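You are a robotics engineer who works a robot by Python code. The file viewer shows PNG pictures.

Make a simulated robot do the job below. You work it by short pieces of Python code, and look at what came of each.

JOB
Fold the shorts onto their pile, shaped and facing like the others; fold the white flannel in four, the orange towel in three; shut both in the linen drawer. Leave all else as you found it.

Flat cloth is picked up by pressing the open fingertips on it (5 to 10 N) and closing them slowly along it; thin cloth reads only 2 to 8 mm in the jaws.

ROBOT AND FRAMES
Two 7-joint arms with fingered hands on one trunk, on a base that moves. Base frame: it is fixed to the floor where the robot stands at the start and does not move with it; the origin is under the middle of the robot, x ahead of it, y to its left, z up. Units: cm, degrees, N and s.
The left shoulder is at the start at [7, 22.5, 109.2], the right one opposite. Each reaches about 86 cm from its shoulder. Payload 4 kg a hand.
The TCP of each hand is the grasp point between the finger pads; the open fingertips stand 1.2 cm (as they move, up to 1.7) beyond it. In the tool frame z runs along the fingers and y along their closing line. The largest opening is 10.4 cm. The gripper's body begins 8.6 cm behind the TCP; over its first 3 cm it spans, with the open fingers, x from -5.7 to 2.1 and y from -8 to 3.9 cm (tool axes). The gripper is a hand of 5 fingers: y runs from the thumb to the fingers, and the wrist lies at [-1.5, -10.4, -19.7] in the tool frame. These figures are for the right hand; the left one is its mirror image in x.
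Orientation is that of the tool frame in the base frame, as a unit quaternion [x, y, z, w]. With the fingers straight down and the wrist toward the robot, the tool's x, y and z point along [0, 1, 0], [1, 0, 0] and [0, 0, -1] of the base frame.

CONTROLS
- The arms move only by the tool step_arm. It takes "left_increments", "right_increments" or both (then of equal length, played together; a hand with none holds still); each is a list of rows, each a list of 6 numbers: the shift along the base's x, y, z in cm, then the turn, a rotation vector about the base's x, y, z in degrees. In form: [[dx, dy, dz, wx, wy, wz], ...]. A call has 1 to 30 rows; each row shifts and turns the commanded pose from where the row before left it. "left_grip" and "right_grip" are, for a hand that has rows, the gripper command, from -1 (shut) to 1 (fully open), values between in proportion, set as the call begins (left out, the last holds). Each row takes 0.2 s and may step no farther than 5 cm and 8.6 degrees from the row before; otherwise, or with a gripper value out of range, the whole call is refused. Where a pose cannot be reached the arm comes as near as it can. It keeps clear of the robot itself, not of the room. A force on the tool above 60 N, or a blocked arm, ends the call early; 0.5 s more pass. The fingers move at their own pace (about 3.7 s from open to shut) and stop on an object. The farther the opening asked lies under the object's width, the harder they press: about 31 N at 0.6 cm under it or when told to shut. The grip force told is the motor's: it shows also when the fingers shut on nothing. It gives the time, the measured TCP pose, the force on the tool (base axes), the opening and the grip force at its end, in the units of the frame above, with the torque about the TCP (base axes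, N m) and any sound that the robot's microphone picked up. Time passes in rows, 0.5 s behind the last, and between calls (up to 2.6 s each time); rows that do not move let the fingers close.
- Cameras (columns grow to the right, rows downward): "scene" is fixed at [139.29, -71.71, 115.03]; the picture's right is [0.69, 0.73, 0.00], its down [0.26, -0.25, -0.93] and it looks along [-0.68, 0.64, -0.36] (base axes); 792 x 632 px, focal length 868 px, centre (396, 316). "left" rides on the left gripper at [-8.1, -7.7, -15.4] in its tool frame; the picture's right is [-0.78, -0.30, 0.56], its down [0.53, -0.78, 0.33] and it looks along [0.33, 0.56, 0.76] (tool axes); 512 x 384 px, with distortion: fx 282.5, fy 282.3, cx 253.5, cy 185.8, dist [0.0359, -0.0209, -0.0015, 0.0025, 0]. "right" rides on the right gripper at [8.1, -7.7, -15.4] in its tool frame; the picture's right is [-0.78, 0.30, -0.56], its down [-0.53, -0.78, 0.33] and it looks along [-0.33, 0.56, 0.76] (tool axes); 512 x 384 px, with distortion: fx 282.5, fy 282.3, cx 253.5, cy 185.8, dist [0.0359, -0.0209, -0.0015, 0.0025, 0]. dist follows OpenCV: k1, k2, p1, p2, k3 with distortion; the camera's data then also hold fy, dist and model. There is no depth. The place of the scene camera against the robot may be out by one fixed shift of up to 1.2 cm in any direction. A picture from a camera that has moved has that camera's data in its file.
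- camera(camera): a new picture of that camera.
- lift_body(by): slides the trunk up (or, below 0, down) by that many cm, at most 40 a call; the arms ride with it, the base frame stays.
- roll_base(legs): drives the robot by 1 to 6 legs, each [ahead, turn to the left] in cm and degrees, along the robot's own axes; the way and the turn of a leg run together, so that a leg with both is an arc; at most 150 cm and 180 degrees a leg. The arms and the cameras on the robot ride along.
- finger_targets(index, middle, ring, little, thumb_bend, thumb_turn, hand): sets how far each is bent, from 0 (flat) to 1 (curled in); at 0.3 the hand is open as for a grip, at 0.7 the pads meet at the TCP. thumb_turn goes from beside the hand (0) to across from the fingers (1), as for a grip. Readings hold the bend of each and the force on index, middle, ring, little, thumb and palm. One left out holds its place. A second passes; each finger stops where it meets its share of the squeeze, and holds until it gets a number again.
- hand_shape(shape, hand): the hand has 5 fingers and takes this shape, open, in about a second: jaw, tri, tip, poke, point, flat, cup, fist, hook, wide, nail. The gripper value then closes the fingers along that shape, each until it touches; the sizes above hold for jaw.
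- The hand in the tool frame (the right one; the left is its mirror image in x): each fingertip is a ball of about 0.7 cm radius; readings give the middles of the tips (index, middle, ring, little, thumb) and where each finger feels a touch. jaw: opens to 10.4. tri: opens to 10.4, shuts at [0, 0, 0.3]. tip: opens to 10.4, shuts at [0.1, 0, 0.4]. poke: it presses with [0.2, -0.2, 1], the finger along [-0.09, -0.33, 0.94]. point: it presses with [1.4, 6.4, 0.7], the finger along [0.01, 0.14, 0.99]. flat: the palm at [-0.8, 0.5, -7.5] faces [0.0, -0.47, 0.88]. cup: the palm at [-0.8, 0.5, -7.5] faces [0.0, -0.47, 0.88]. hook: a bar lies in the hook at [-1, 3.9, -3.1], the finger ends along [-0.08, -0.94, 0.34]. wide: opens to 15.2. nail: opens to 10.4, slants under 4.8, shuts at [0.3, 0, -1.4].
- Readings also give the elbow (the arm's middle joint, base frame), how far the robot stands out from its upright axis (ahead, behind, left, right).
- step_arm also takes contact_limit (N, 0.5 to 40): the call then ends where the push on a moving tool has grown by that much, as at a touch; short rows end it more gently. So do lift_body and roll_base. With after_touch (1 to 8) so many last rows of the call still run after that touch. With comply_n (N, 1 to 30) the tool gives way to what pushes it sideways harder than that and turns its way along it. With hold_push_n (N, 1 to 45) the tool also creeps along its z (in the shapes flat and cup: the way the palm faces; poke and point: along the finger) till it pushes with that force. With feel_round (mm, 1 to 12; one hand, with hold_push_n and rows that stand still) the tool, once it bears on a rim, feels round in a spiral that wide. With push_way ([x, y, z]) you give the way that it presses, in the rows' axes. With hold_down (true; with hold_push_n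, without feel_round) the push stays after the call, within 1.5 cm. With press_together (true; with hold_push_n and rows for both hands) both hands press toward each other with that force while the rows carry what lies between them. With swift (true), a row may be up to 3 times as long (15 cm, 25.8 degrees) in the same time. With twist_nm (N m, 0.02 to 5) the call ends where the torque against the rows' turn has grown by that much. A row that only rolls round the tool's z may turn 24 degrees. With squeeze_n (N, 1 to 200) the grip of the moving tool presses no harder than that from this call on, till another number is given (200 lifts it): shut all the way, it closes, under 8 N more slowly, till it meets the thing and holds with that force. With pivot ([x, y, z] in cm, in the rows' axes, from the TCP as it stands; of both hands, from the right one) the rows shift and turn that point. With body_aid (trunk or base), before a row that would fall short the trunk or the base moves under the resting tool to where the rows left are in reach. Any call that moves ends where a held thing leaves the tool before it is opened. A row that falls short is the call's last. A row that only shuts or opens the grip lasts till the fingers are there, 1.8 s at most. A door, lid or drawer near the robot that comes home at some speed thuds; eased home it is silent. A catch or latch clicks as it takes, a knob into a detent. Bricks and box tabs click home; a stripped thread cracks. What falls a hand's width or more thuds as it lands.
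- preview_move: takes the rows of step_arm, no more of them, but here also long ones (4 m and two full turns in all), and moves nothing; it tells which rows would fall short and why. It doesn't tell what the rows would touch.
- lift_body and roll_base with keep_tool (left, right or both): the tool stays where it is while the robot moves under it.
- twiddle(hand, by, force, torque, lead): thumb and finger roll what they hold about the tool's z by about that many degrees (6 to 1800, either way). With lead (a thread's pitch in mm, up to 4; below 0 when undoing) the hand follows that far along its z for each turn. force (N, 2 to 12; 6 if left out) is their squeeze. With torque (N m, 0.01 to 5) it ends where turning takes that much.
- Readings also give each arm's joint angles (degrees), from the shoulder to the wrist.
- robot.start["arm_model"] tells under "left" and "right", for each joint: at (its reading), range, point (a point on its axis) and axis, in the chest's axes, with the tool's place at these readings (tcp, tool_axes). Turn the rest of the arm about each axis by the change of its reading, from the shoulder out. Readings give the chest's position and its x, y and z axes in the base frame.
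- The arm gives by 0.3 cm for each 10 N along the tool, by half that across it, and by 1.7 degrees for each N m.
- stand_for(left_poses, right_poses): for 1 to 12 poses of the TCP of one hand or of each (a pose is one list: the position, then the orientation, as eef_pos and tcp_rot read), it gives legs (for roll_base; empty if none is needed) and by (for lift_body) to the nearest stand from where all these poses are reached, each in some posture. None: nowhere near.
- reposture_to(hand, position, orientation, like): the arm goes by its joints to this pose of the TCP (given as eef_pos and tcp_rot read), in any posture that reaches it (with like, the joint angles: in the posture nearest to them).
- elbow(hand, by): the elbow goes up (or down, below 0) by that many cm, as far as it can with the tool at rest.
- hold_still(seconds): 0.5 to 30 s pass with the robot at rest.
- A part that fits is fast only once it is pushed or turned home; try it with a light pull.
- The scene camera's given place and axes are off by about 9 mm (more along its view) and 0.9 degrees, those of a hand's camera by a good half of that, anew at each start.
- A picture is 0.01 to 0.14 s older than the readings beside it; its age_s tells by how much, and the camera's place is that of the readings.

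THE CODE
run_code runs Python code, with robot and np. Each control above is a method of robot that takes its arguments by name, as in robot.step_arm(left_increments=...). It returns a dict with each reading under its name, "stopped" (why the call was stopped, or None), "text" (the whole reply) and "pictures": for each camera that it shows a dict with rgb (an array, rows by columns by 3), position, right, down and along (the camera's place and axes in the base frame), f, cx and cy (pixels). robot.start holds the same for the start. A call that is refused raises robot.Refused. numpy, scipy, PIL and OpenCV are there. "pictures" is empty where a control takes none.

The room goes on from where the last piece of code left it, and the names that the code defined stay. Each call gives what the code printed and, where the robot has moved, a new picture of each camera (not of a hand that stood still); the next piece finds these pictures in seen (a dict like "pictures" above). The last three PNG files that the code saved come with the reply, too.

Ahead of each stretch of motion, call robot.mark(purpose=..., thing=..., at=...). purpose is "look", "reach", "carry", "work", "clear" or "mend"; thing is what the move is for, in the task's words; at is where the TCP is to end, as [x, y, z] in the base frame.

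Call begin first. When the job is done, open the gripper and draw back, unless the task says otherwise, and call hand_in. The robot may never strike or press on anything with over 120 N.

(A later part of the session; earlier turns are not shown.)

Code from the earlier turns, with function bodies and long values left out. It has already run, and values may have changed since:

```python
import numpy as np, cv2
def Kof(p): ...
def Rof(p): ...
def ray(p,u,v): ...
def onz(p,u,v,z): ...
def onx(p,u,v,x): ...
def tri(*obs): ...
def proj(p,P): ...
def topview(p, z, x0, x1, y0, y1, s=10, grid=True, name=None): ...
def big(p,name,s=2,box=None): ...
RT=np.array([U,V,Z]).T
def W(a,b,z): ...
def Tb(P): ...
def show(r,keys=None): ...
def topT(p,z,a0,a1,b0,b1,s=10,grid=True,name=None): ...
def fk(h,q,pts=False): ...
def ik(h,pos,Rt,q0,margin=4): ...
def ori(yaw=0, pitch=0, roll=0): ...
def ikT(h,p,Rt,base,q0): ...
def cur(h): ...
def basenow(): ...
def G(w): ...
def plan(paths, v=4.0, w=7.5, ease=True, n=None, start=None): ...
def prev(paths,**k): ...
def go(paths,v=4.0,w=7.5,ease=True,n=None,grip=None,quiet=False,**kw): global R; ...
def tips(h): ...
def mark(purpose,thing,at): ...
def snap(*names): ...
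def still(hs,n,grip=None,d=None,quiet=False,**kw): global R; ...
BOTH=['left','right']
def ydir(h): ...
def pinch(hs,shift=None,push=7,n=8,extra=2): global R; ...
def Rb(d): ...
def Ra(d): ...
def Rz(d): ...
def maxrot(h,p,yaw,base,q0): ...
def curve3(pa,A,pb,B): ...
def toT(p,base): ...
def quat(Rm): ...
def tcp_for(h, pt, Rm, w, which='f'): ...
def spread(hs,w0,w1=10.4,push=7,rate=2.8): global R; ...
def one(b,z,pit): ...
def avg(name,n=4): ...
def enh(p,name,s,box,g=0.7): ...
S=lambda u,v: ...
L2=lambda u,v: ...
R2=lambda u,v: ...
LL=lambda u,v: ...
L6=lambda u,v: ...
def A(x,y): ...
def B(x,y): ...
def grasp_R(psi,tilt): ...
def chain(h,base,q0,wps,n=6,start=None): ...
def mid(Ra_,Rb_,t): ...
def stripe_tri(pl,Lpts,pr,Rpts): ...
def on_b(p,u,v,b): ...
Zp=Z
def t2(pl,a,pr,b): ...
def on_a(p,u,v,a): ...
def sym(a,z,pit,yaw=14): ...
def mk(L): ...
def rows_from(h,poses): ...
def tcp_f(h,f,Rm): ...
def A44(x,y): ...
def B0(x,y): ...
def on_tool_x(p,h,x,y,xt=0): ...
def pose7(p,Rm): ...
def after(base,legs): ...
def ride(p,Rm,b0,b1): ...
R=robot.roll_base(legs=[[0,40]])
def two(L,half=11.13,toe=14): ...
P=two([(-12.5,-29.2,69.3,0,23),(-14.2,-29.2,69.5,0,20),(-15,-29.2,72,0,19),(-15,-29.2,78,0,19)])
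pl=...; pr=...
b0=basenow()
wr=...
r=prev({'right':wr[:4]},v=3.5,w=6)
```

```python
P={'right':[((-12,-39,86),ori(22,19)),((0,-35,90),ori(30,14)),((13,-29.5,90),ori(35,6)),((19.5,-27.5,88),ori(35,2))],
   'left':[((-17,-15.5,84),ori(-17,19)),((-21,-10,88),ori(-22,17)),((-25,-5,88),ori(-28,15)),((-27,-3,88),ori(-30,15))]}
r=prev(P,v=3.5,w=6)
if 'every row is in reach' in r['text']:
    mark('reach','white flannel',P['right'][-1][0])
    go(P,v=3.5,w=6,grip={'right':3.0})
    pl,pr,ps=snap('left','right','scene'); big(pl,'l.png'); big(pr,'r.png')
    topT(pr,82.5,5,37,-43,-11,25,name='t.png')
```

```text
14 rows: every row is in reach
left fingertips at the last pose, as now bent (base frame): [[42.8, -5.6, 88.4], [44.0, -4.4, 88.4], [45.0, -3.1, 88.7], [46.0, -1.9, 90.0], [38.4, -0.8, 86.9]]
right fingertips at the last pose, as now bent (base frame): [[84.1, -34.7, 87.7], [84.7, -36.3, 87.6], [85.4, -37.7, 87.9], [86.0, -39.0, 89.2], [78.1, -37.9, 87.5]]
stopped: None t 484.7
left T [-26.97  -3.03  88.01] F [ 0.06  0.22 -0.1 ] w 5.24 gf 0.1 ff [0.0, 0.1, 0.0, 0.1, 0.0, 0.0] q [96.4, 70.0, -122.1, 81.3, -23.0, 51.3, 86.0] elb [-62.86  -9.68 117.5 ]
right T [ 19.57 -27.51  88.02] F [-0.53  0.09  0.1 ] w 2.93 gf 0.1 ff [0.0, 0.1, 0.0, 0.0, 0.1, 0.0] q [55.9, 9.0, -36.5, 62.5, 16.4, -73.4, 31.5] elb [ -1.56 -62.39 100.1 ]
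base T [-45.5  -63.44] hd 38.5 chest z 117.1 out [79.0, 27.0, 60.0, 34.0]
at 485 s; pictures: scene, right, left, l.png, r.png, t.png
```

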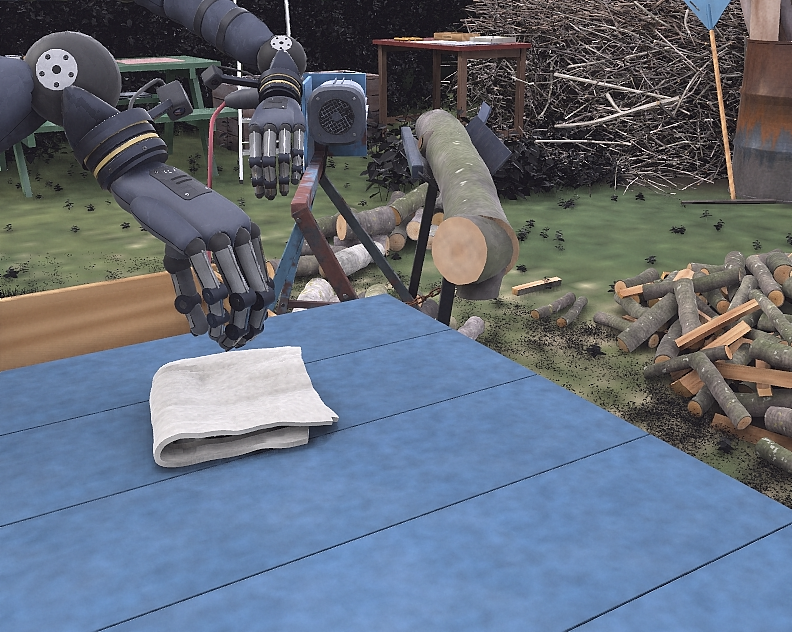

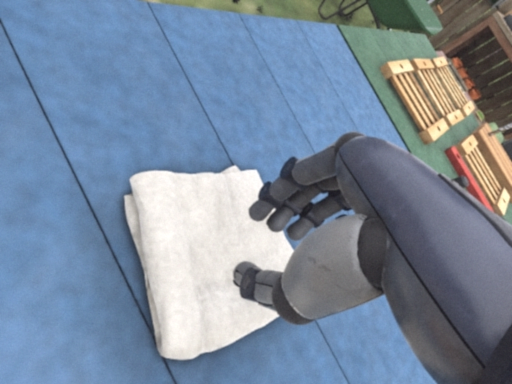

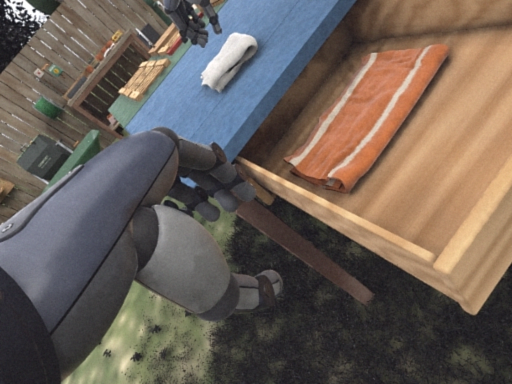

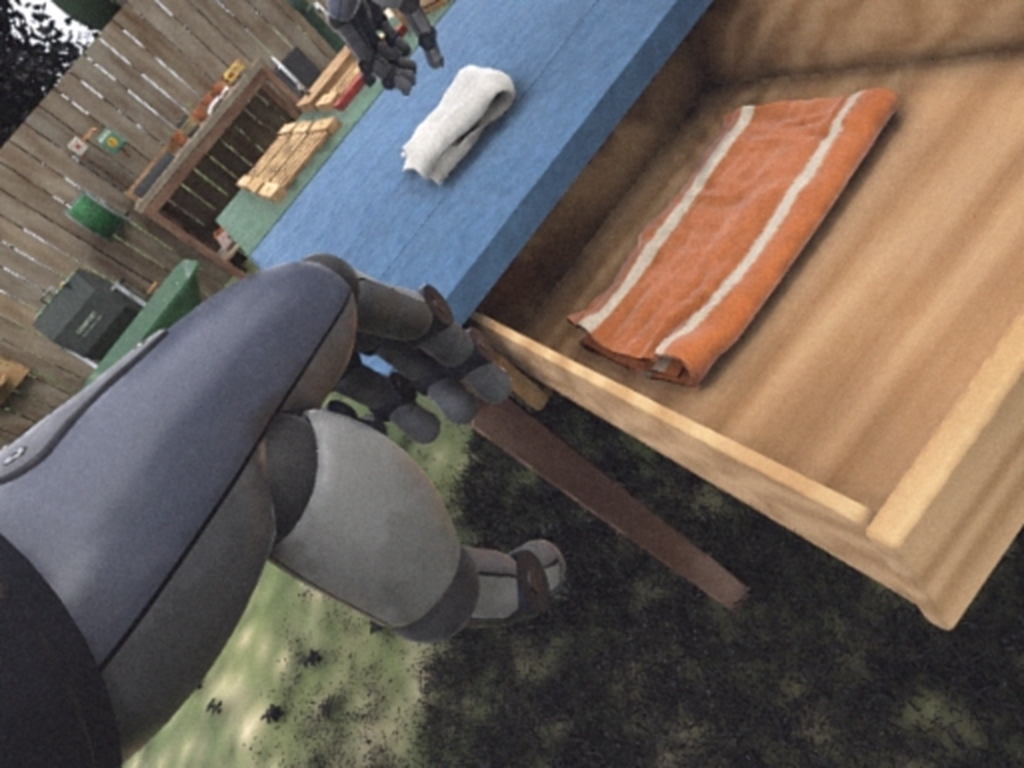

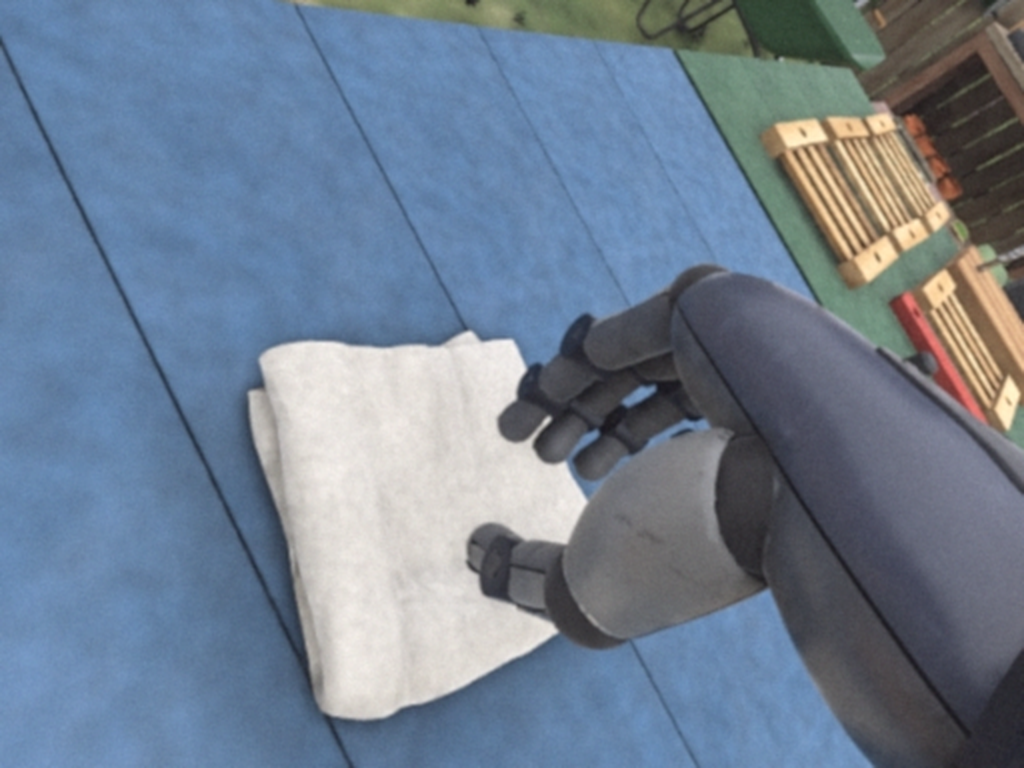

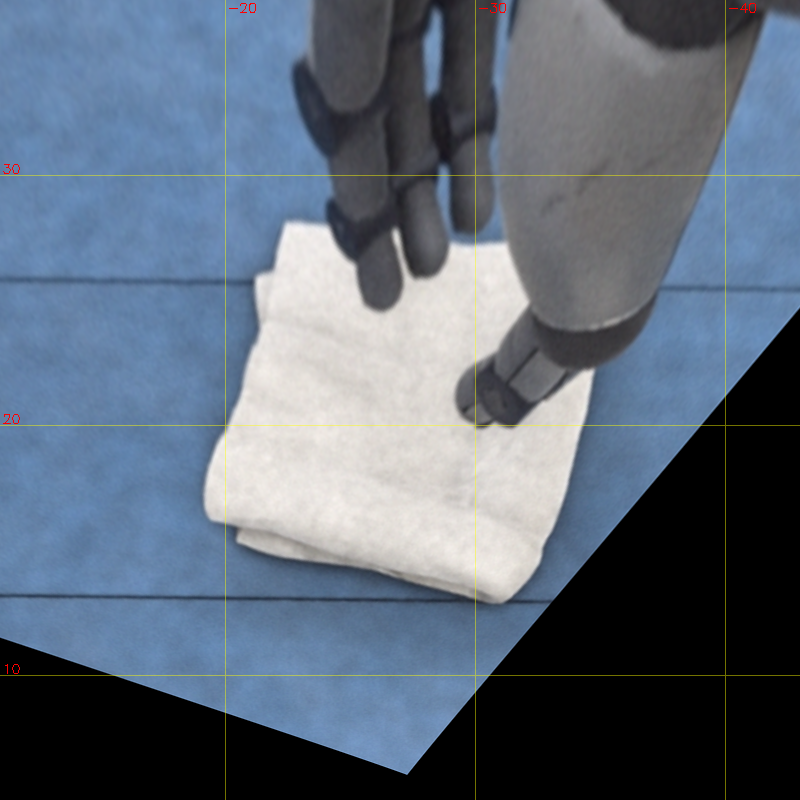

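```python
P={'right':[((21.6,-27.3,85.5),ori(35,0)),((21.8,-27.3,83.0),ori(35,0))]}
r=prev(P,v=1.3,w=3)
if 'every row is in reach' in r['text']:
    mark('reach','white flannel',(21.8,-27.3,82.3))
    go(P,v=1.3,w=3,quiet=True)
    still(['right'],7,hold_push_n=4.5)
    print(tips('right').round(1))
    pl,pr,ps=snap('left','right','scene'); big(pr,'r.png'); big(ps,'s.png',2.5,(0,180,440,520))
```

```text
6 rows: every row is in reach
right fingertips at the last pose, as now bent (base frame): [[85.2, -35.4, 82.5], [85.9, -37.0, 82.5], [86.6, -38.4, 82.8], [87.4, -39.8, 84.1], [81.4, -37.7, 82.6]]
stopped: None t 487.8
left T [-26.97  -3.06  88.03] F [-0.18  0.37 -0.2 ] w 5.24 gf 0.0 ff [0.1, 0.0, 0.0, 0.0, 0.0, 0.1] q [96.4, 70.0, -122.2, 81.3, -23.0, 51.2, 86.1] elb [-62.86  -9.68 117.5 ]
right T [ 21.76 -27.28  82.59] F [ 1.25 -1.06  3.2 ] w 2.95 gf 0.0 ff [0.0, 0.1, 0.0, 0.1, 0.0, 0.0] q [56.8, 6.2, -36.6, 48.3, 16.3, -63.3, 28.4] elb [ -2.29 -60.91 100.4 ]
base T [-45.49 -63.43] hd 38.5 chest z 117.11 out [81.0, 27.0, 60.0, 32.0]
[[ 23.2 -25.5  82.1]
 [ 24.1 -26.9  82.2]
 [ 25.2 -28.1  82.5]
 [ 26.3 -29.4  83.8]
 [ 19.9 -28.6  82.3]]
at 488 s; pictures: scene, right, r.png, s.png
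```

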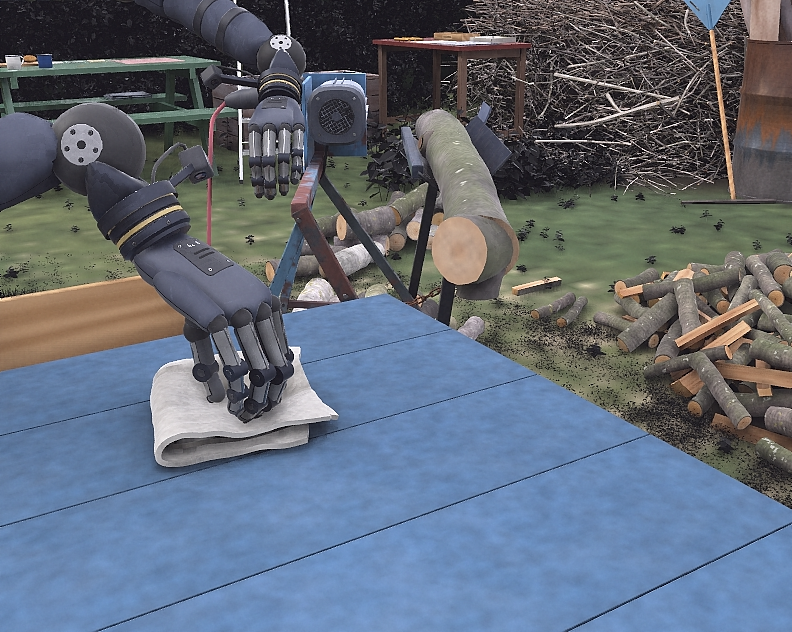

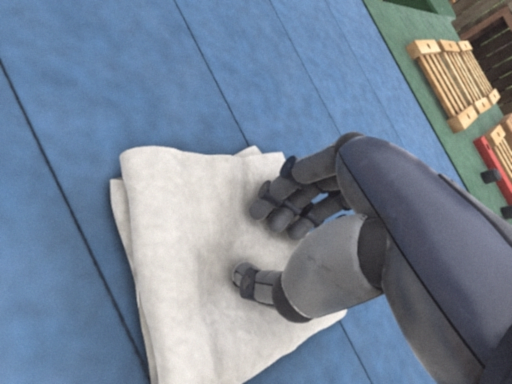

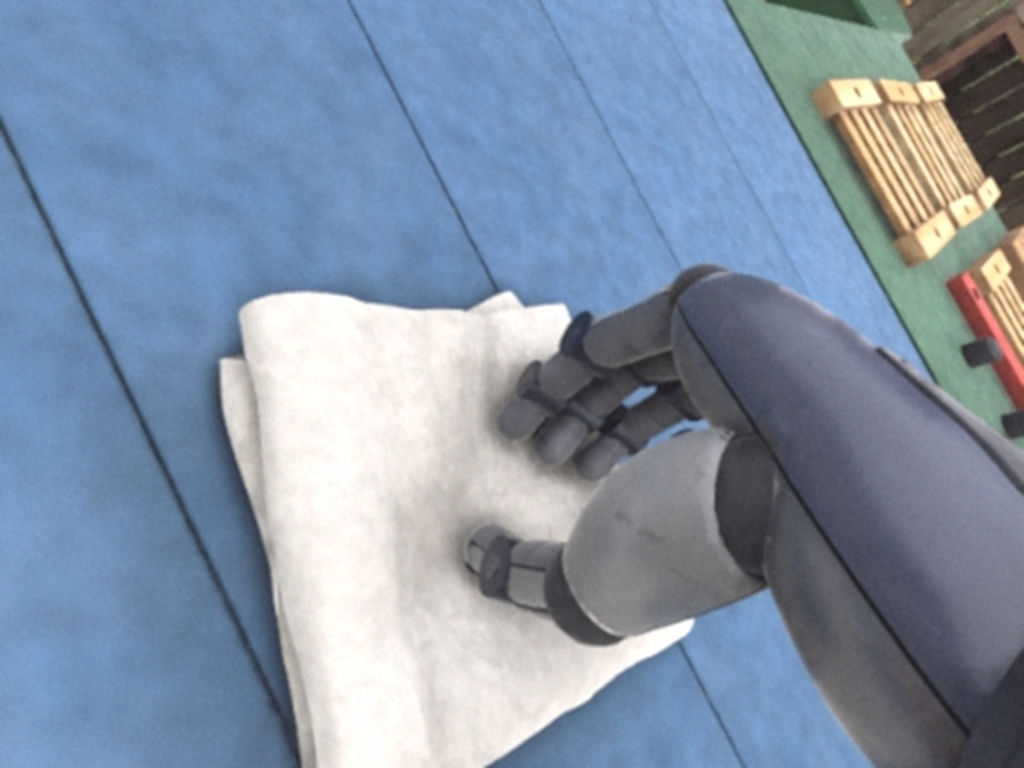

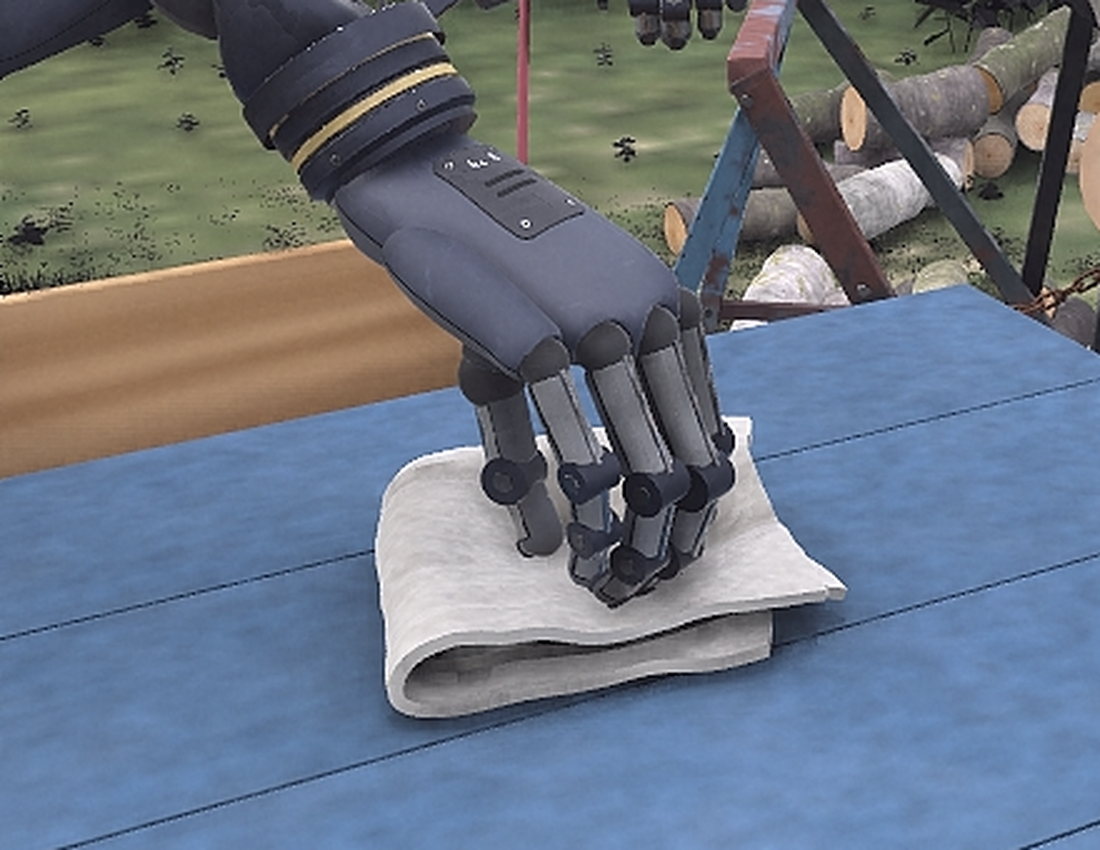

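```python
p0,_=cur('right')
P={'right':[((12.5,-27.3,p0[2]),ori(44,0))]}
rows=plan(P,v=1.2,w=3)['right']
mark('carry','white flannel',(3.3,-27.3,82.3))
R=robot.step_arm(right_increments=[[0]*6]*2+rows.tolist(),hold_push_n=5); show(R)
print(tips('right').round(1))
pl,pr,ps=snap('left','right','scene'); big(pr,'r.png'); big(ps,'s.png',2.5,(0,180,440,520)); topT(pr,82.5,-5,27,-43,-11,25,name='t.png')
```

```text
stopped: None t 490.6
left T [-26.99  -3.08  88.04] F [-0.2   0.47 -0.1 ] w 5.24 gf 0.1 ff [0.0, 0.0, 0.0, 0.1, 0.0, 0.0] q [96.4, 70.0, -122.2, 81.3, -23.0, 51.2, 86.1] elb [-62.86  -9.68 117.5 ]
right T [ 12.66 -27.38  82.4 ] F [ 2.67 -1.48  4.9 ] w 2.88 gf 0.0 ff [0.0, 0.1, 0.0, 0.0, 0.1, 0.1] q [46.5, 9.0, -38.9, 71.7, 16.0, -72.3, 29.2] elb [ -4.13 -64.26  95.7 ]
base T [-45.49 -63.43] hd 38.5 chest z 117.11 out [74.0, 27.0, 60.0, 34.0]
[[ 13.8 -25.4  82. ]
 [ 14.9 -26.6  82. ]
 [ 16.2 -27.7  82.3]
 [ 17.4 -28.8  83.6]
 [ 11.  -29.   82.1]]
at 491 s; pictures: scene, right, r.png, s.png, t.png
```

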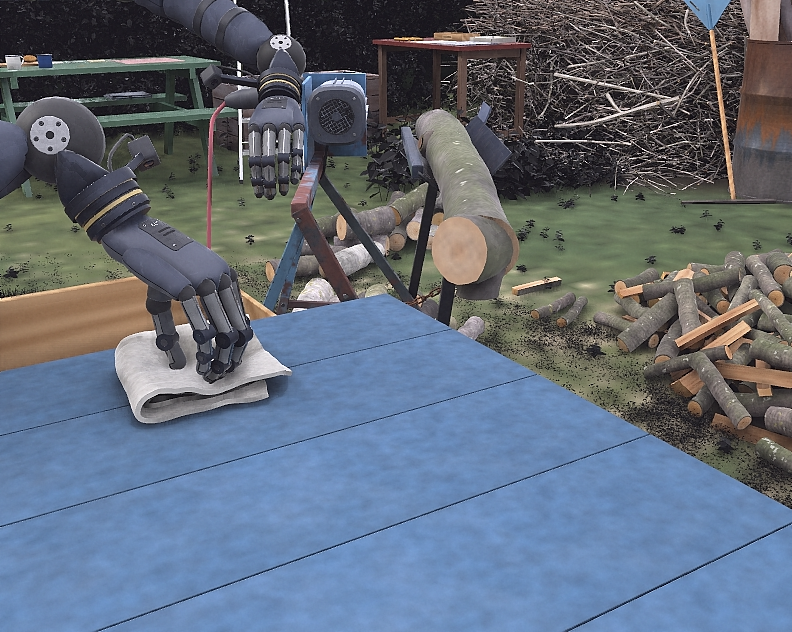

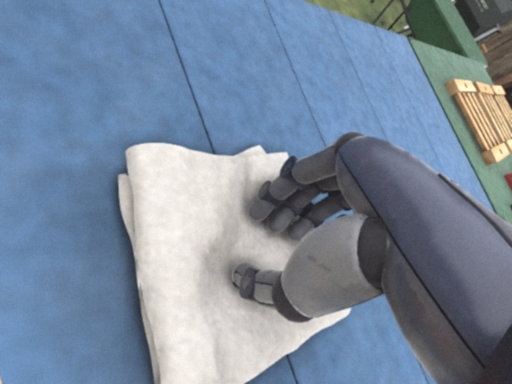

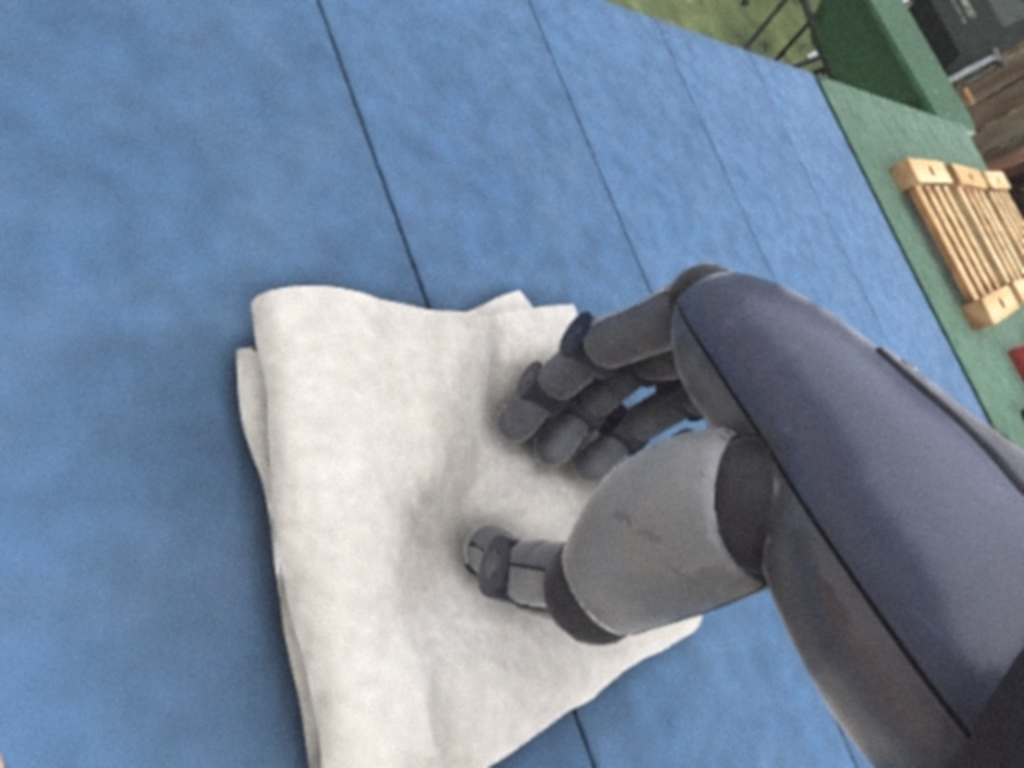

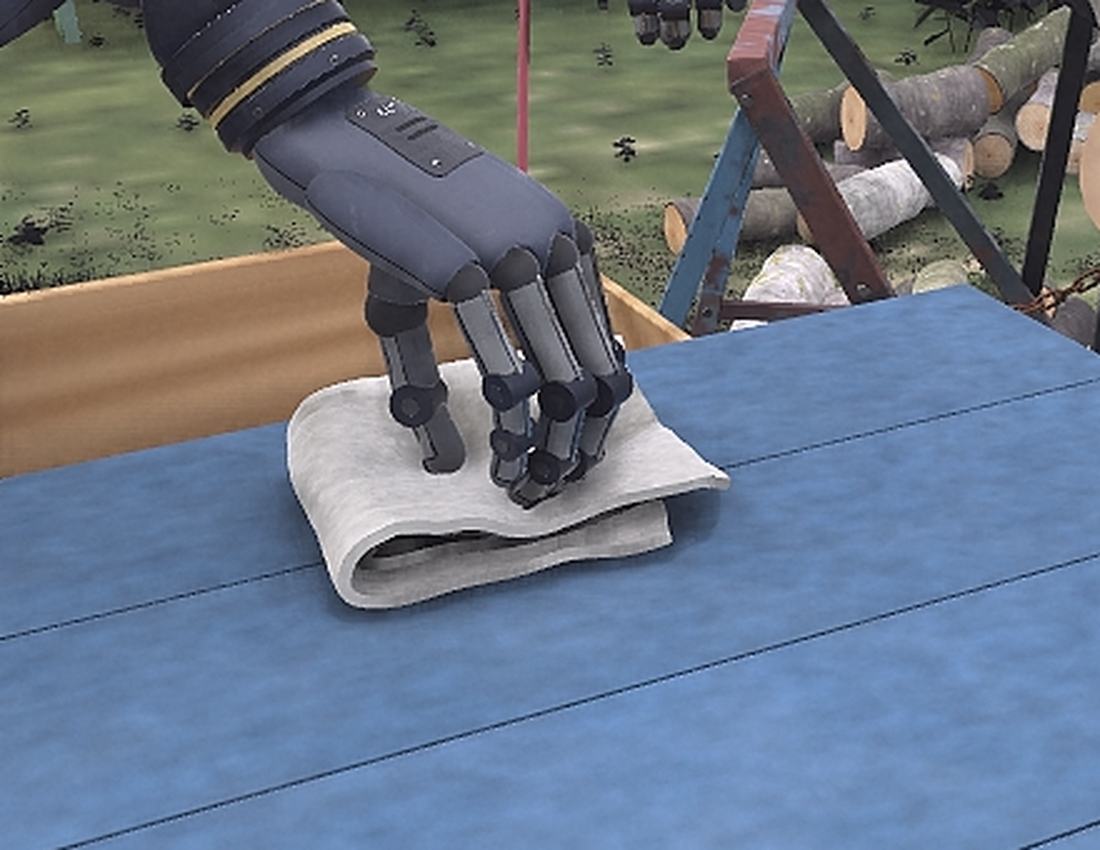

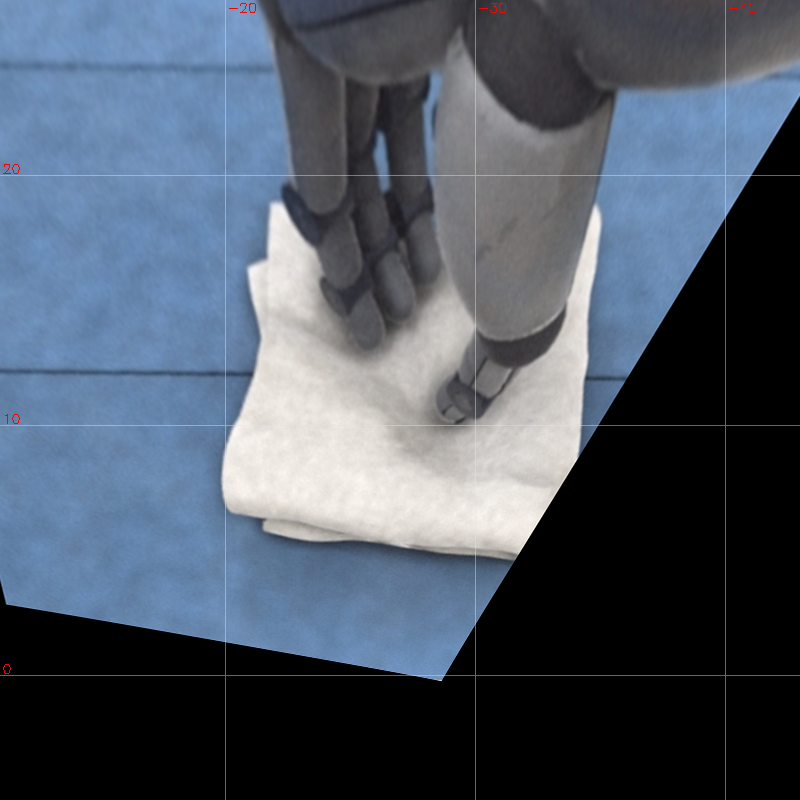

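```python
p0,_=cur('right')
P={'right':[((3.0,-27.3,p0[2]),ori(50,0))]}
rows=plan(P,v=1.2,w=3)['right']
R=robot.step_arm(right_increments=rows.tolist(),hold_push_n=5); show(R)
print(tips('right').round(1))
pl,pr,ps=snap('left','right','scene'); big(pl,'l.png'); big(ps,'s.png',2.5,(0,180,440,520)); topT(pr,82,-12,20,-43,-11,25,name='t.png')
```

```text
stopped: None t 493.1
left T [-26.98  -3.08  88.05] F [0.04 0.31 0.  ] w 5.24 gf 0.1 ff [0.0, 0.0, 0.0, 0.0, 0.0, 0.1] q [96.4, 70.0, -122.2, 81.3, -23.0, 51.2, 86.1] elb [-62.86  -9.68 117.5 ]
right T [  2.91 -27.27  82.39] F [ 2.34 -0.42  5.4 ] w 3.08 gf 0.0 ff [0.0, 0.0, 0.1, 0.0, 0.0, 0.0] q [39.5, 7.9, -42.9, 87.1, 13.4, -79.6, 32.1] elb [ -6.72 -65.53  92.7 ]
base T [-45.49 -63.43] hd 38.5 chest z 117.11 out [67.0, 27.0, 60.0, 33.0]
[[  3.9 -25.2  81.9]
 [  5.1 -26.3  82. ]
 [  6.4 -27.3  82.4]
 [  7.8 -28.1  83.5]
 [  1.4 -29.   82.1]]
at 493 s; pictures: scene, right, l.png, s.png, t.png
```

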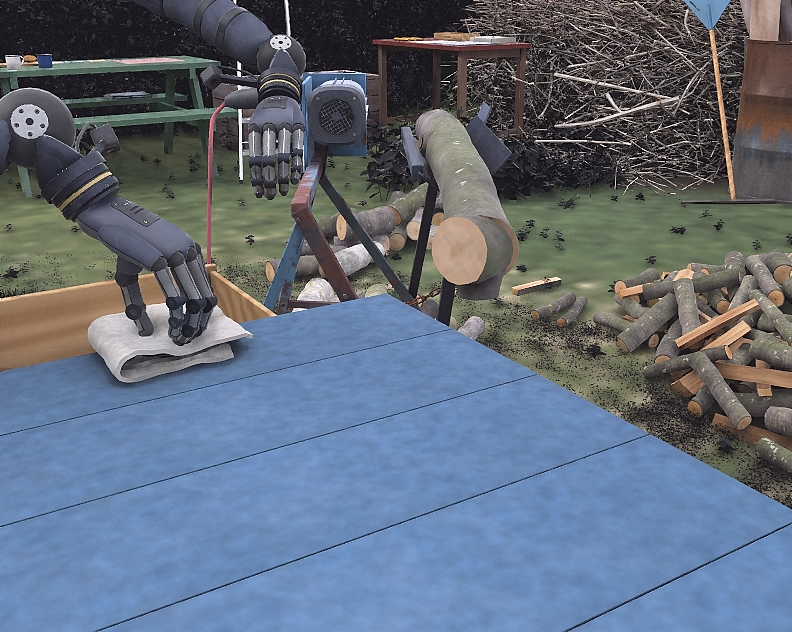

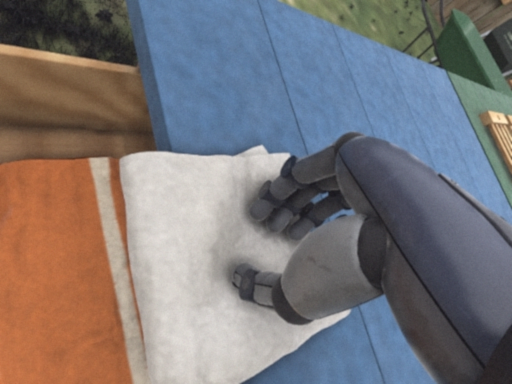

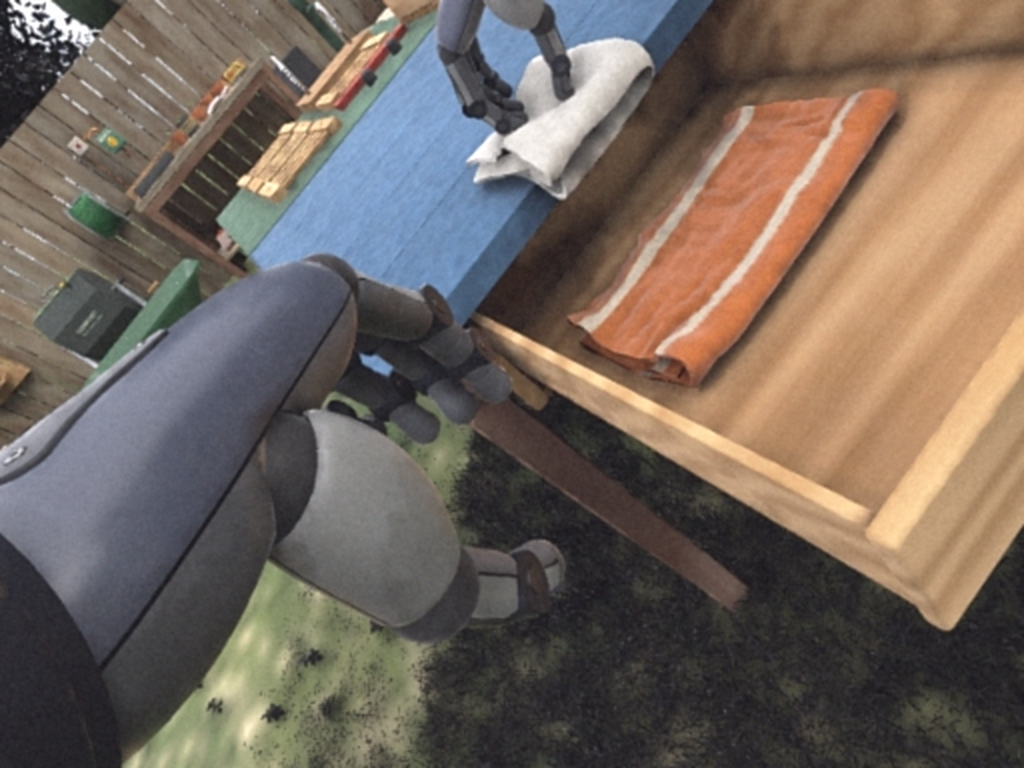

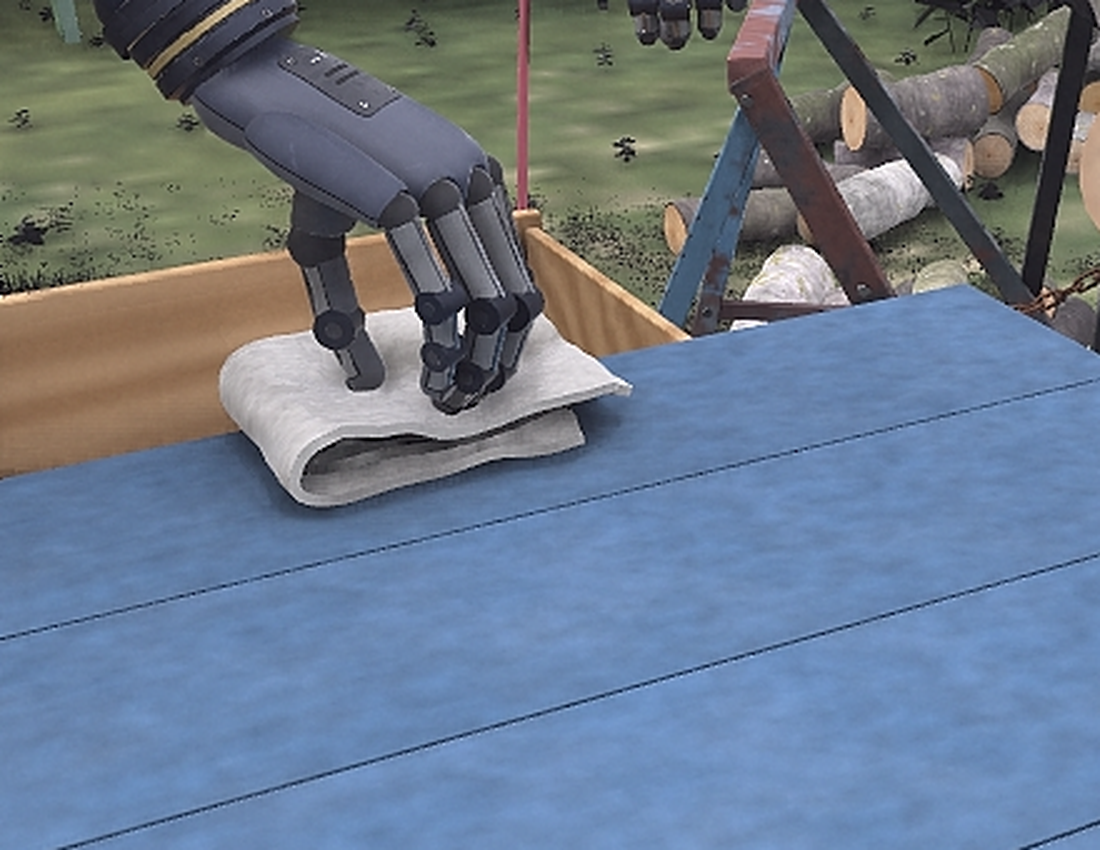

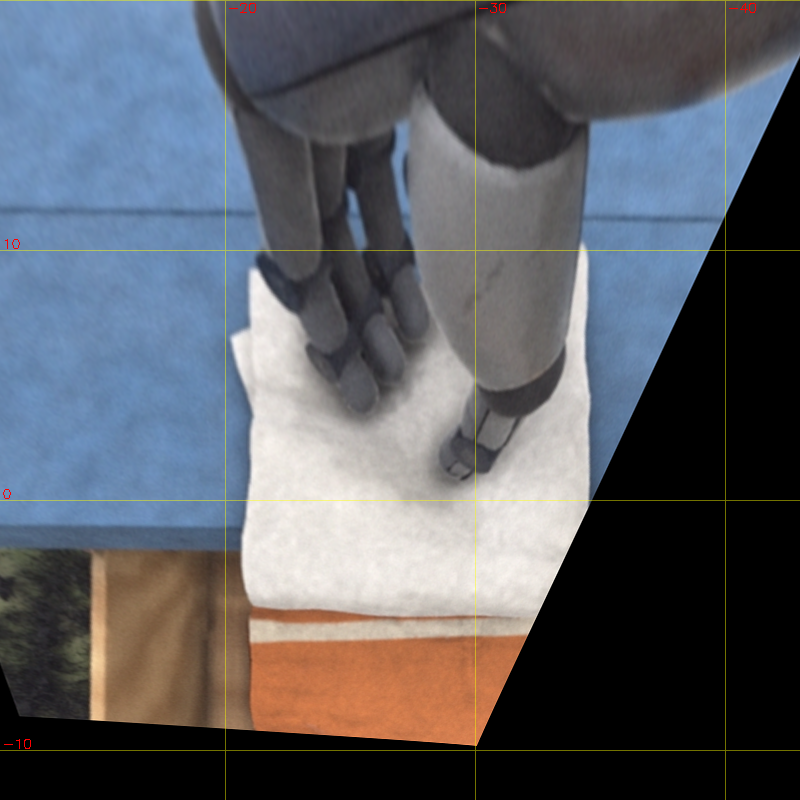

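```python
P={'right':[((2.7,-27.3,86),ori(48,2)),((0.5,-27.2,89.3),ori(38,15)),((-4.5,-27,89),ori(25,33)),((-7.3,-26.8,85),ori(14,47)),((-6.8,-26.6,81.0),ori(10,54))]}
r=prev(P,v=2.2,w=6.5)
chain('right',basenow(),R['right_joint angles'],P['right'])
if 'every row is in reach' in r['text']:
    mark('reach','white flannel',P['right'][-1][0])
    rows=plan(P,v=2.2,w=6.5)['right']
    R=robot.step_arm(right_increments=rows[:2].tolist()) if False else R
    print(len(rows)); print(np.cumsum(rows[:6,:3]@RT,axis=0).round(1))
```

```text
14 rows: every row is in reach
right fingertips at the last pose, as now bent (base frame): [[57.2, -29.6, 82.3], [57.1, -31.3, 82.3], [56.7, -32.9, 82.5], [55.9, -34.5, 83.5], [54.4, -30.1, 78.7]]
right [  2.7 -27.3  86. ] [ 41.   8. -42.  92.  12. -84.  34.] err 0.0 jump 1 elb [ -6. -65.  93.]
right [  0.5 -27.2  89.3] [ 37.   6. -47. 102.  -7. -87.  48.] err 0.0 jump 3 elb [ -8. -65.  92.]
right [ -4.5 -27.   89. ] [ 31.   1. -62. 101. -40. -92.  66.] err 0.0 jump 6 elb [-13. -65.  89.]
right [ -7.3 -26.8  85. ] [ 28.  -6. -72.  83. -60. -99.  83.] err 0.0 jump 4 elb [-17. -63.  89.]
right [ -6.8 -26.6  81. ] [  28.  -10.  -75.   67.  -66. -100.   95.] err 0.0 jump 3 elb [-19. -61.  89.]
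14
[[-0.  -0.   1.1]
 [-0.1 -0.   2.8]
 [-0.4 -0.   4.6]
 [-1.3  0.   6.2]
 [-2.4  0.1  6.9]
 [-3.6  0.1  6.9]]
at 493 s; pictures: scene
```

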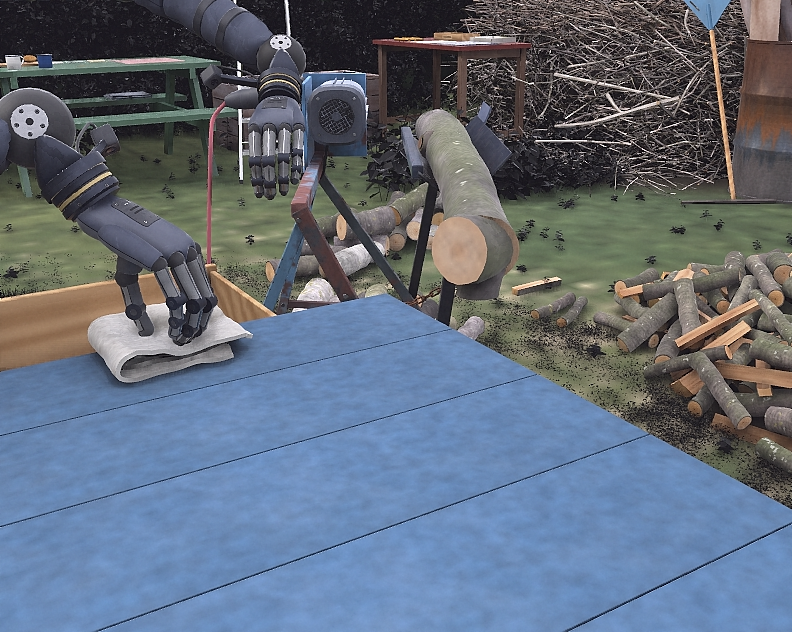

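```python
P={'right':[((2.7,-27.3,86),ori(48,2)),((0.5,-27.2,89.3),ori(38,15)),((-4.5,-27,89),ori(25,33)),((-7.3,-26.8,85.3),ori(14,47)),((-6.8,-26.6,81.4),ori(10,54))]}
mark('reach','white flannel',P['right'][-1][0])
go(P,v=2.2,w=6.5,grip={'right':8.4})
print(tips('right').round(1))
pl,pr,ps=snap('left','right','scene'); big(pl,'l.png'); big(pr,'r.png'); big(ps,'s.png',2.5,(0,180,440,520))
```

```text
stopped: None t 496.3
left T [-26.97  -3.03  88.02] F [ 0.59  0.12 -0.4 ] w 5.24 gf 0.0 ff [0.1, 0.0, 0.1, 0.0, 0.0, 0.0] q [96.3, 70.0, -122.2, 81.3, -23.0, 51.1, 86.0] elb [-62.86  -9.68 117.5 ]
right T [ -6.96 -26.61  81.1 ] F [-0.72  0.97 -0.9 ] w 8.34 gf 0.0 ff [0.1, 0.1, 0.0, 0.0, 0.0, 0.0] q [33.2, -9.0, -82.9, 67.0, -56.5, -105.1, 97.9] elb [-16.4  -59.92  90.3 ]
base T [-45.5  -63.44] hd 38.5 chest z 117.17 out [58.0, 27.0, 60.0, 31.0]
[[ -3.9 -25.4  84.8]
 [ -3.6 -27.1  84.9]
 [ -3.6 -28.7  85. ]
 [ -4.7 -30.5  85.8]
 [ -9.7 -27.1  76.9]]
at 496 s; pictures: scene, right, l.png, r.png, s.png
```

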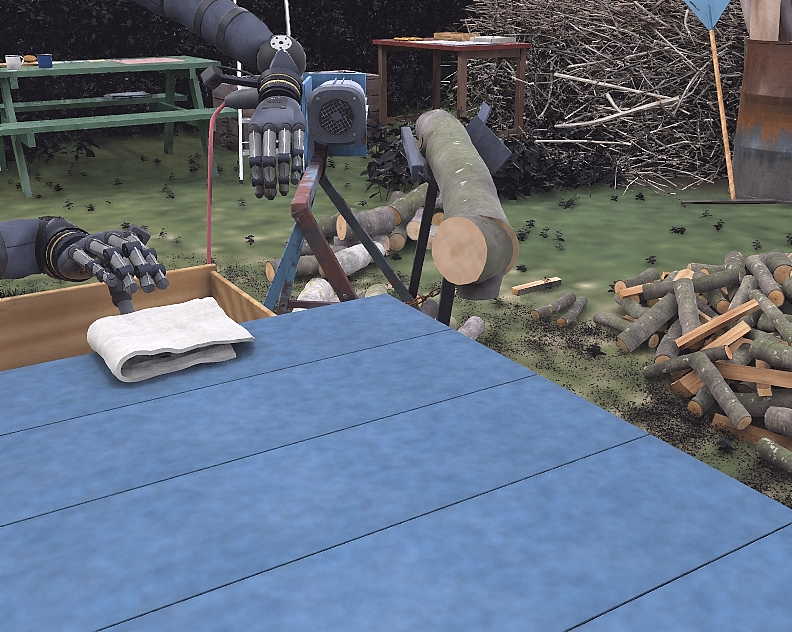

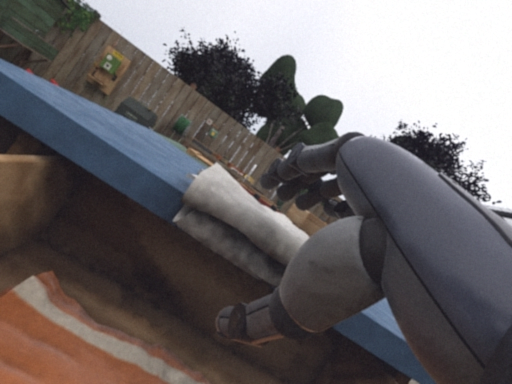

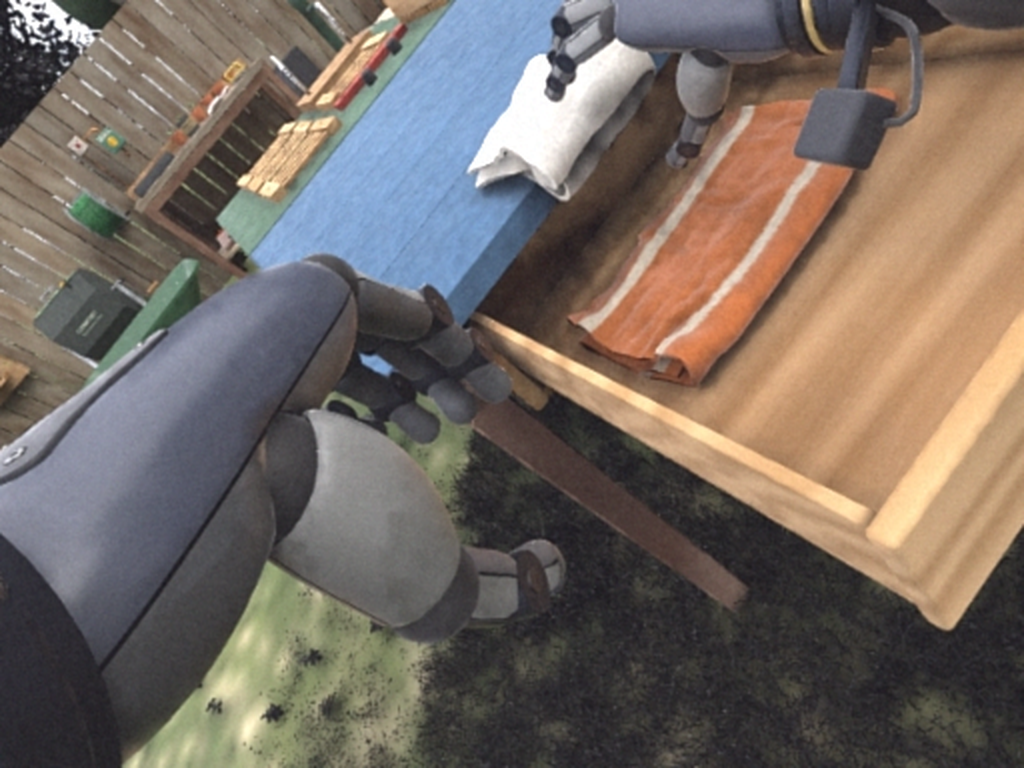

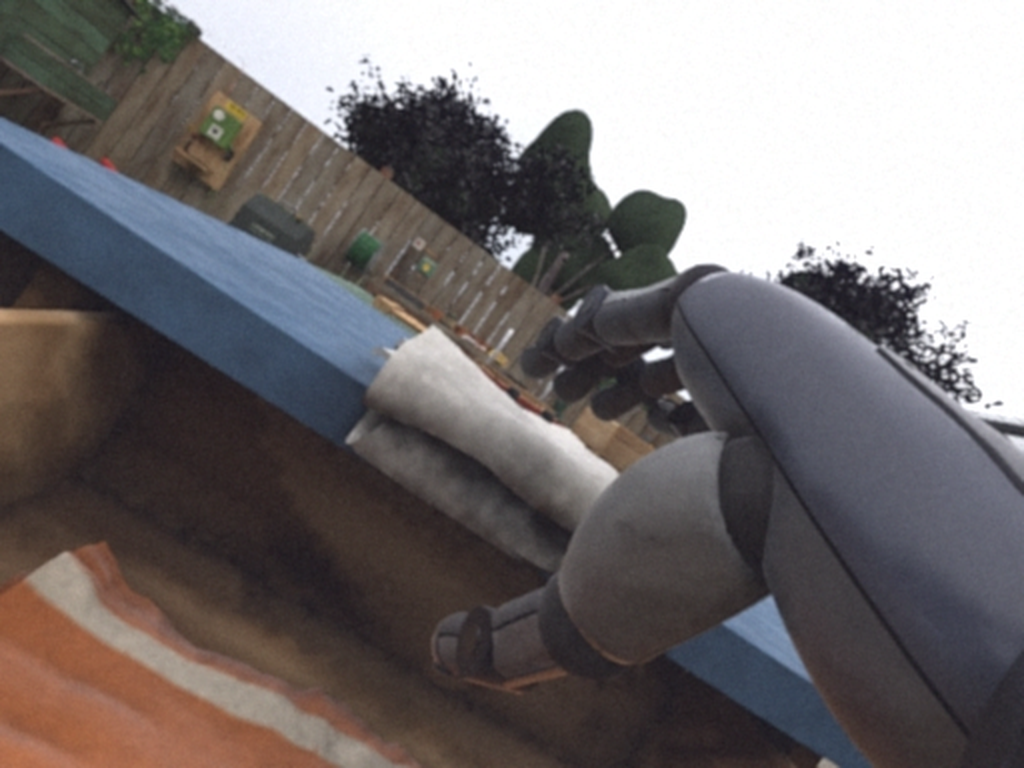

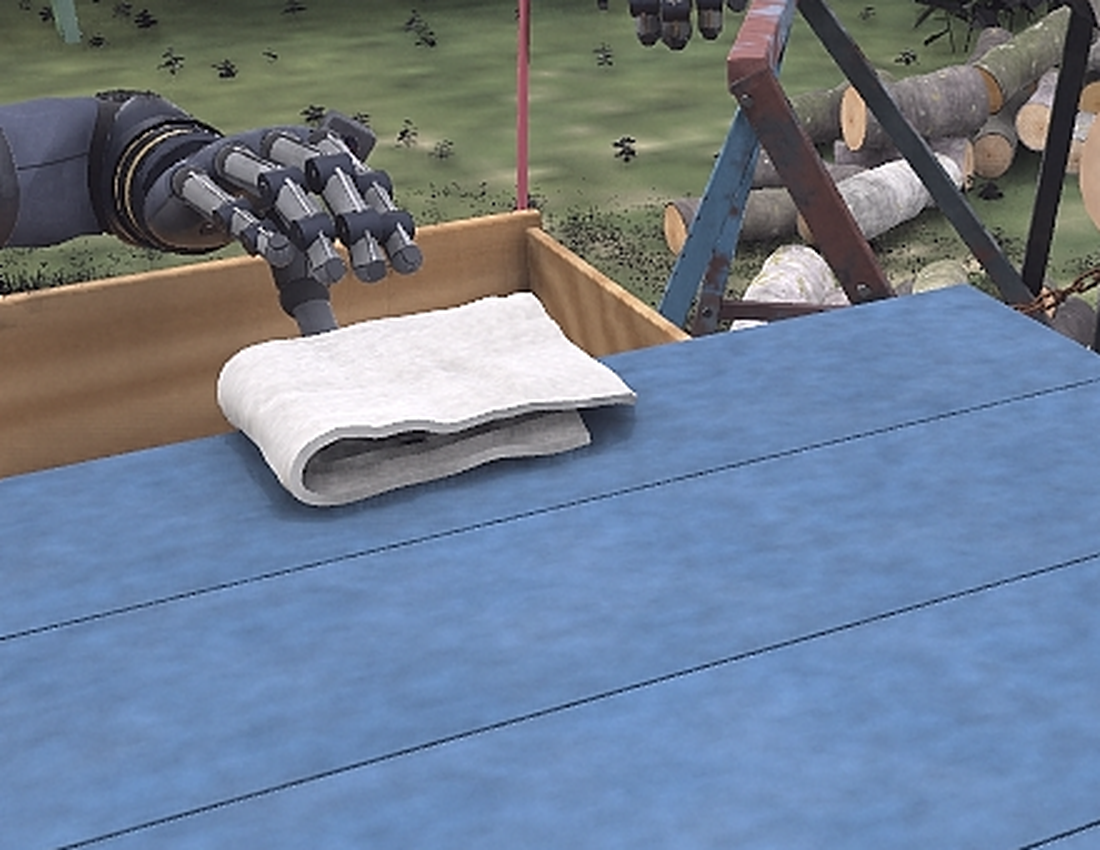

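```python
print('low corner',t2(pl,(564,200),pr,(346,441)))
for a in [-3,-3.5,-4]:
    print(a,'under',[on_a(pr,x/2,y/2,a).round(1) for x,y in [(450,512),(545,568)]],'top',[on_a(pr,x/2,y/2,a).round(1) for x,y in [(432,326),(560,425),(610,465)]])
print('table edge top',on_a(pr,182,194,-0.5),'bottom',on_a(pr,168,222,-0.5),on_a(pr,2,116,-0.5))
print('edge by left',Zp(pl,530,187,80),Zp(pl,445,300,80))
print('thumb seen from left',Tb(pl['position']).round(1), on_b(pl,338,79,-27.1))
```

```text
low corner (array([ -1.9 , -21.65,  78.06]), 0.12)
-3 under [array([ -3. , -26.6,  78. ]), array([ -3. , -31.2,  78.2])] top [array([ -3. , -21.8,  83.8]), array([ -3. , -28.3,  83.4]), array([ -3. , -31. ,  83.2])]
-3.5 under [array([ -3.5, -26.5,  78.2]), array([ -3.5, -31. ,  78.3])] top [array([ -3.5, -21.8,  83.8]), array([ -3.5, -28.1,  83.4]), array([ -3.5, -30.8,  83.2])]
-4 under [array([ -4. , -26.3,  78.3]), array([ -4. , -30.8,  78.4])] top [array([ -4. , -21.8,  83.8]), array([ -4. , -28. ,  83.4]), array([ -4. , -30.6,  83.2])]
table edge top [ -0.5  -20.97  79.91] bottom [ -0.5  -21.34  77.26] [-0.5 -6.6 77.4]
edge by left [  0.5 -21.2  80. ] [ 0.2 -9.4 80. ]
thumb seen from left [-40.8  -4.3 101. ] [ -9.2  -27.1   77.09]
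at 496 s; pictures: none, as the robot has not moved
```

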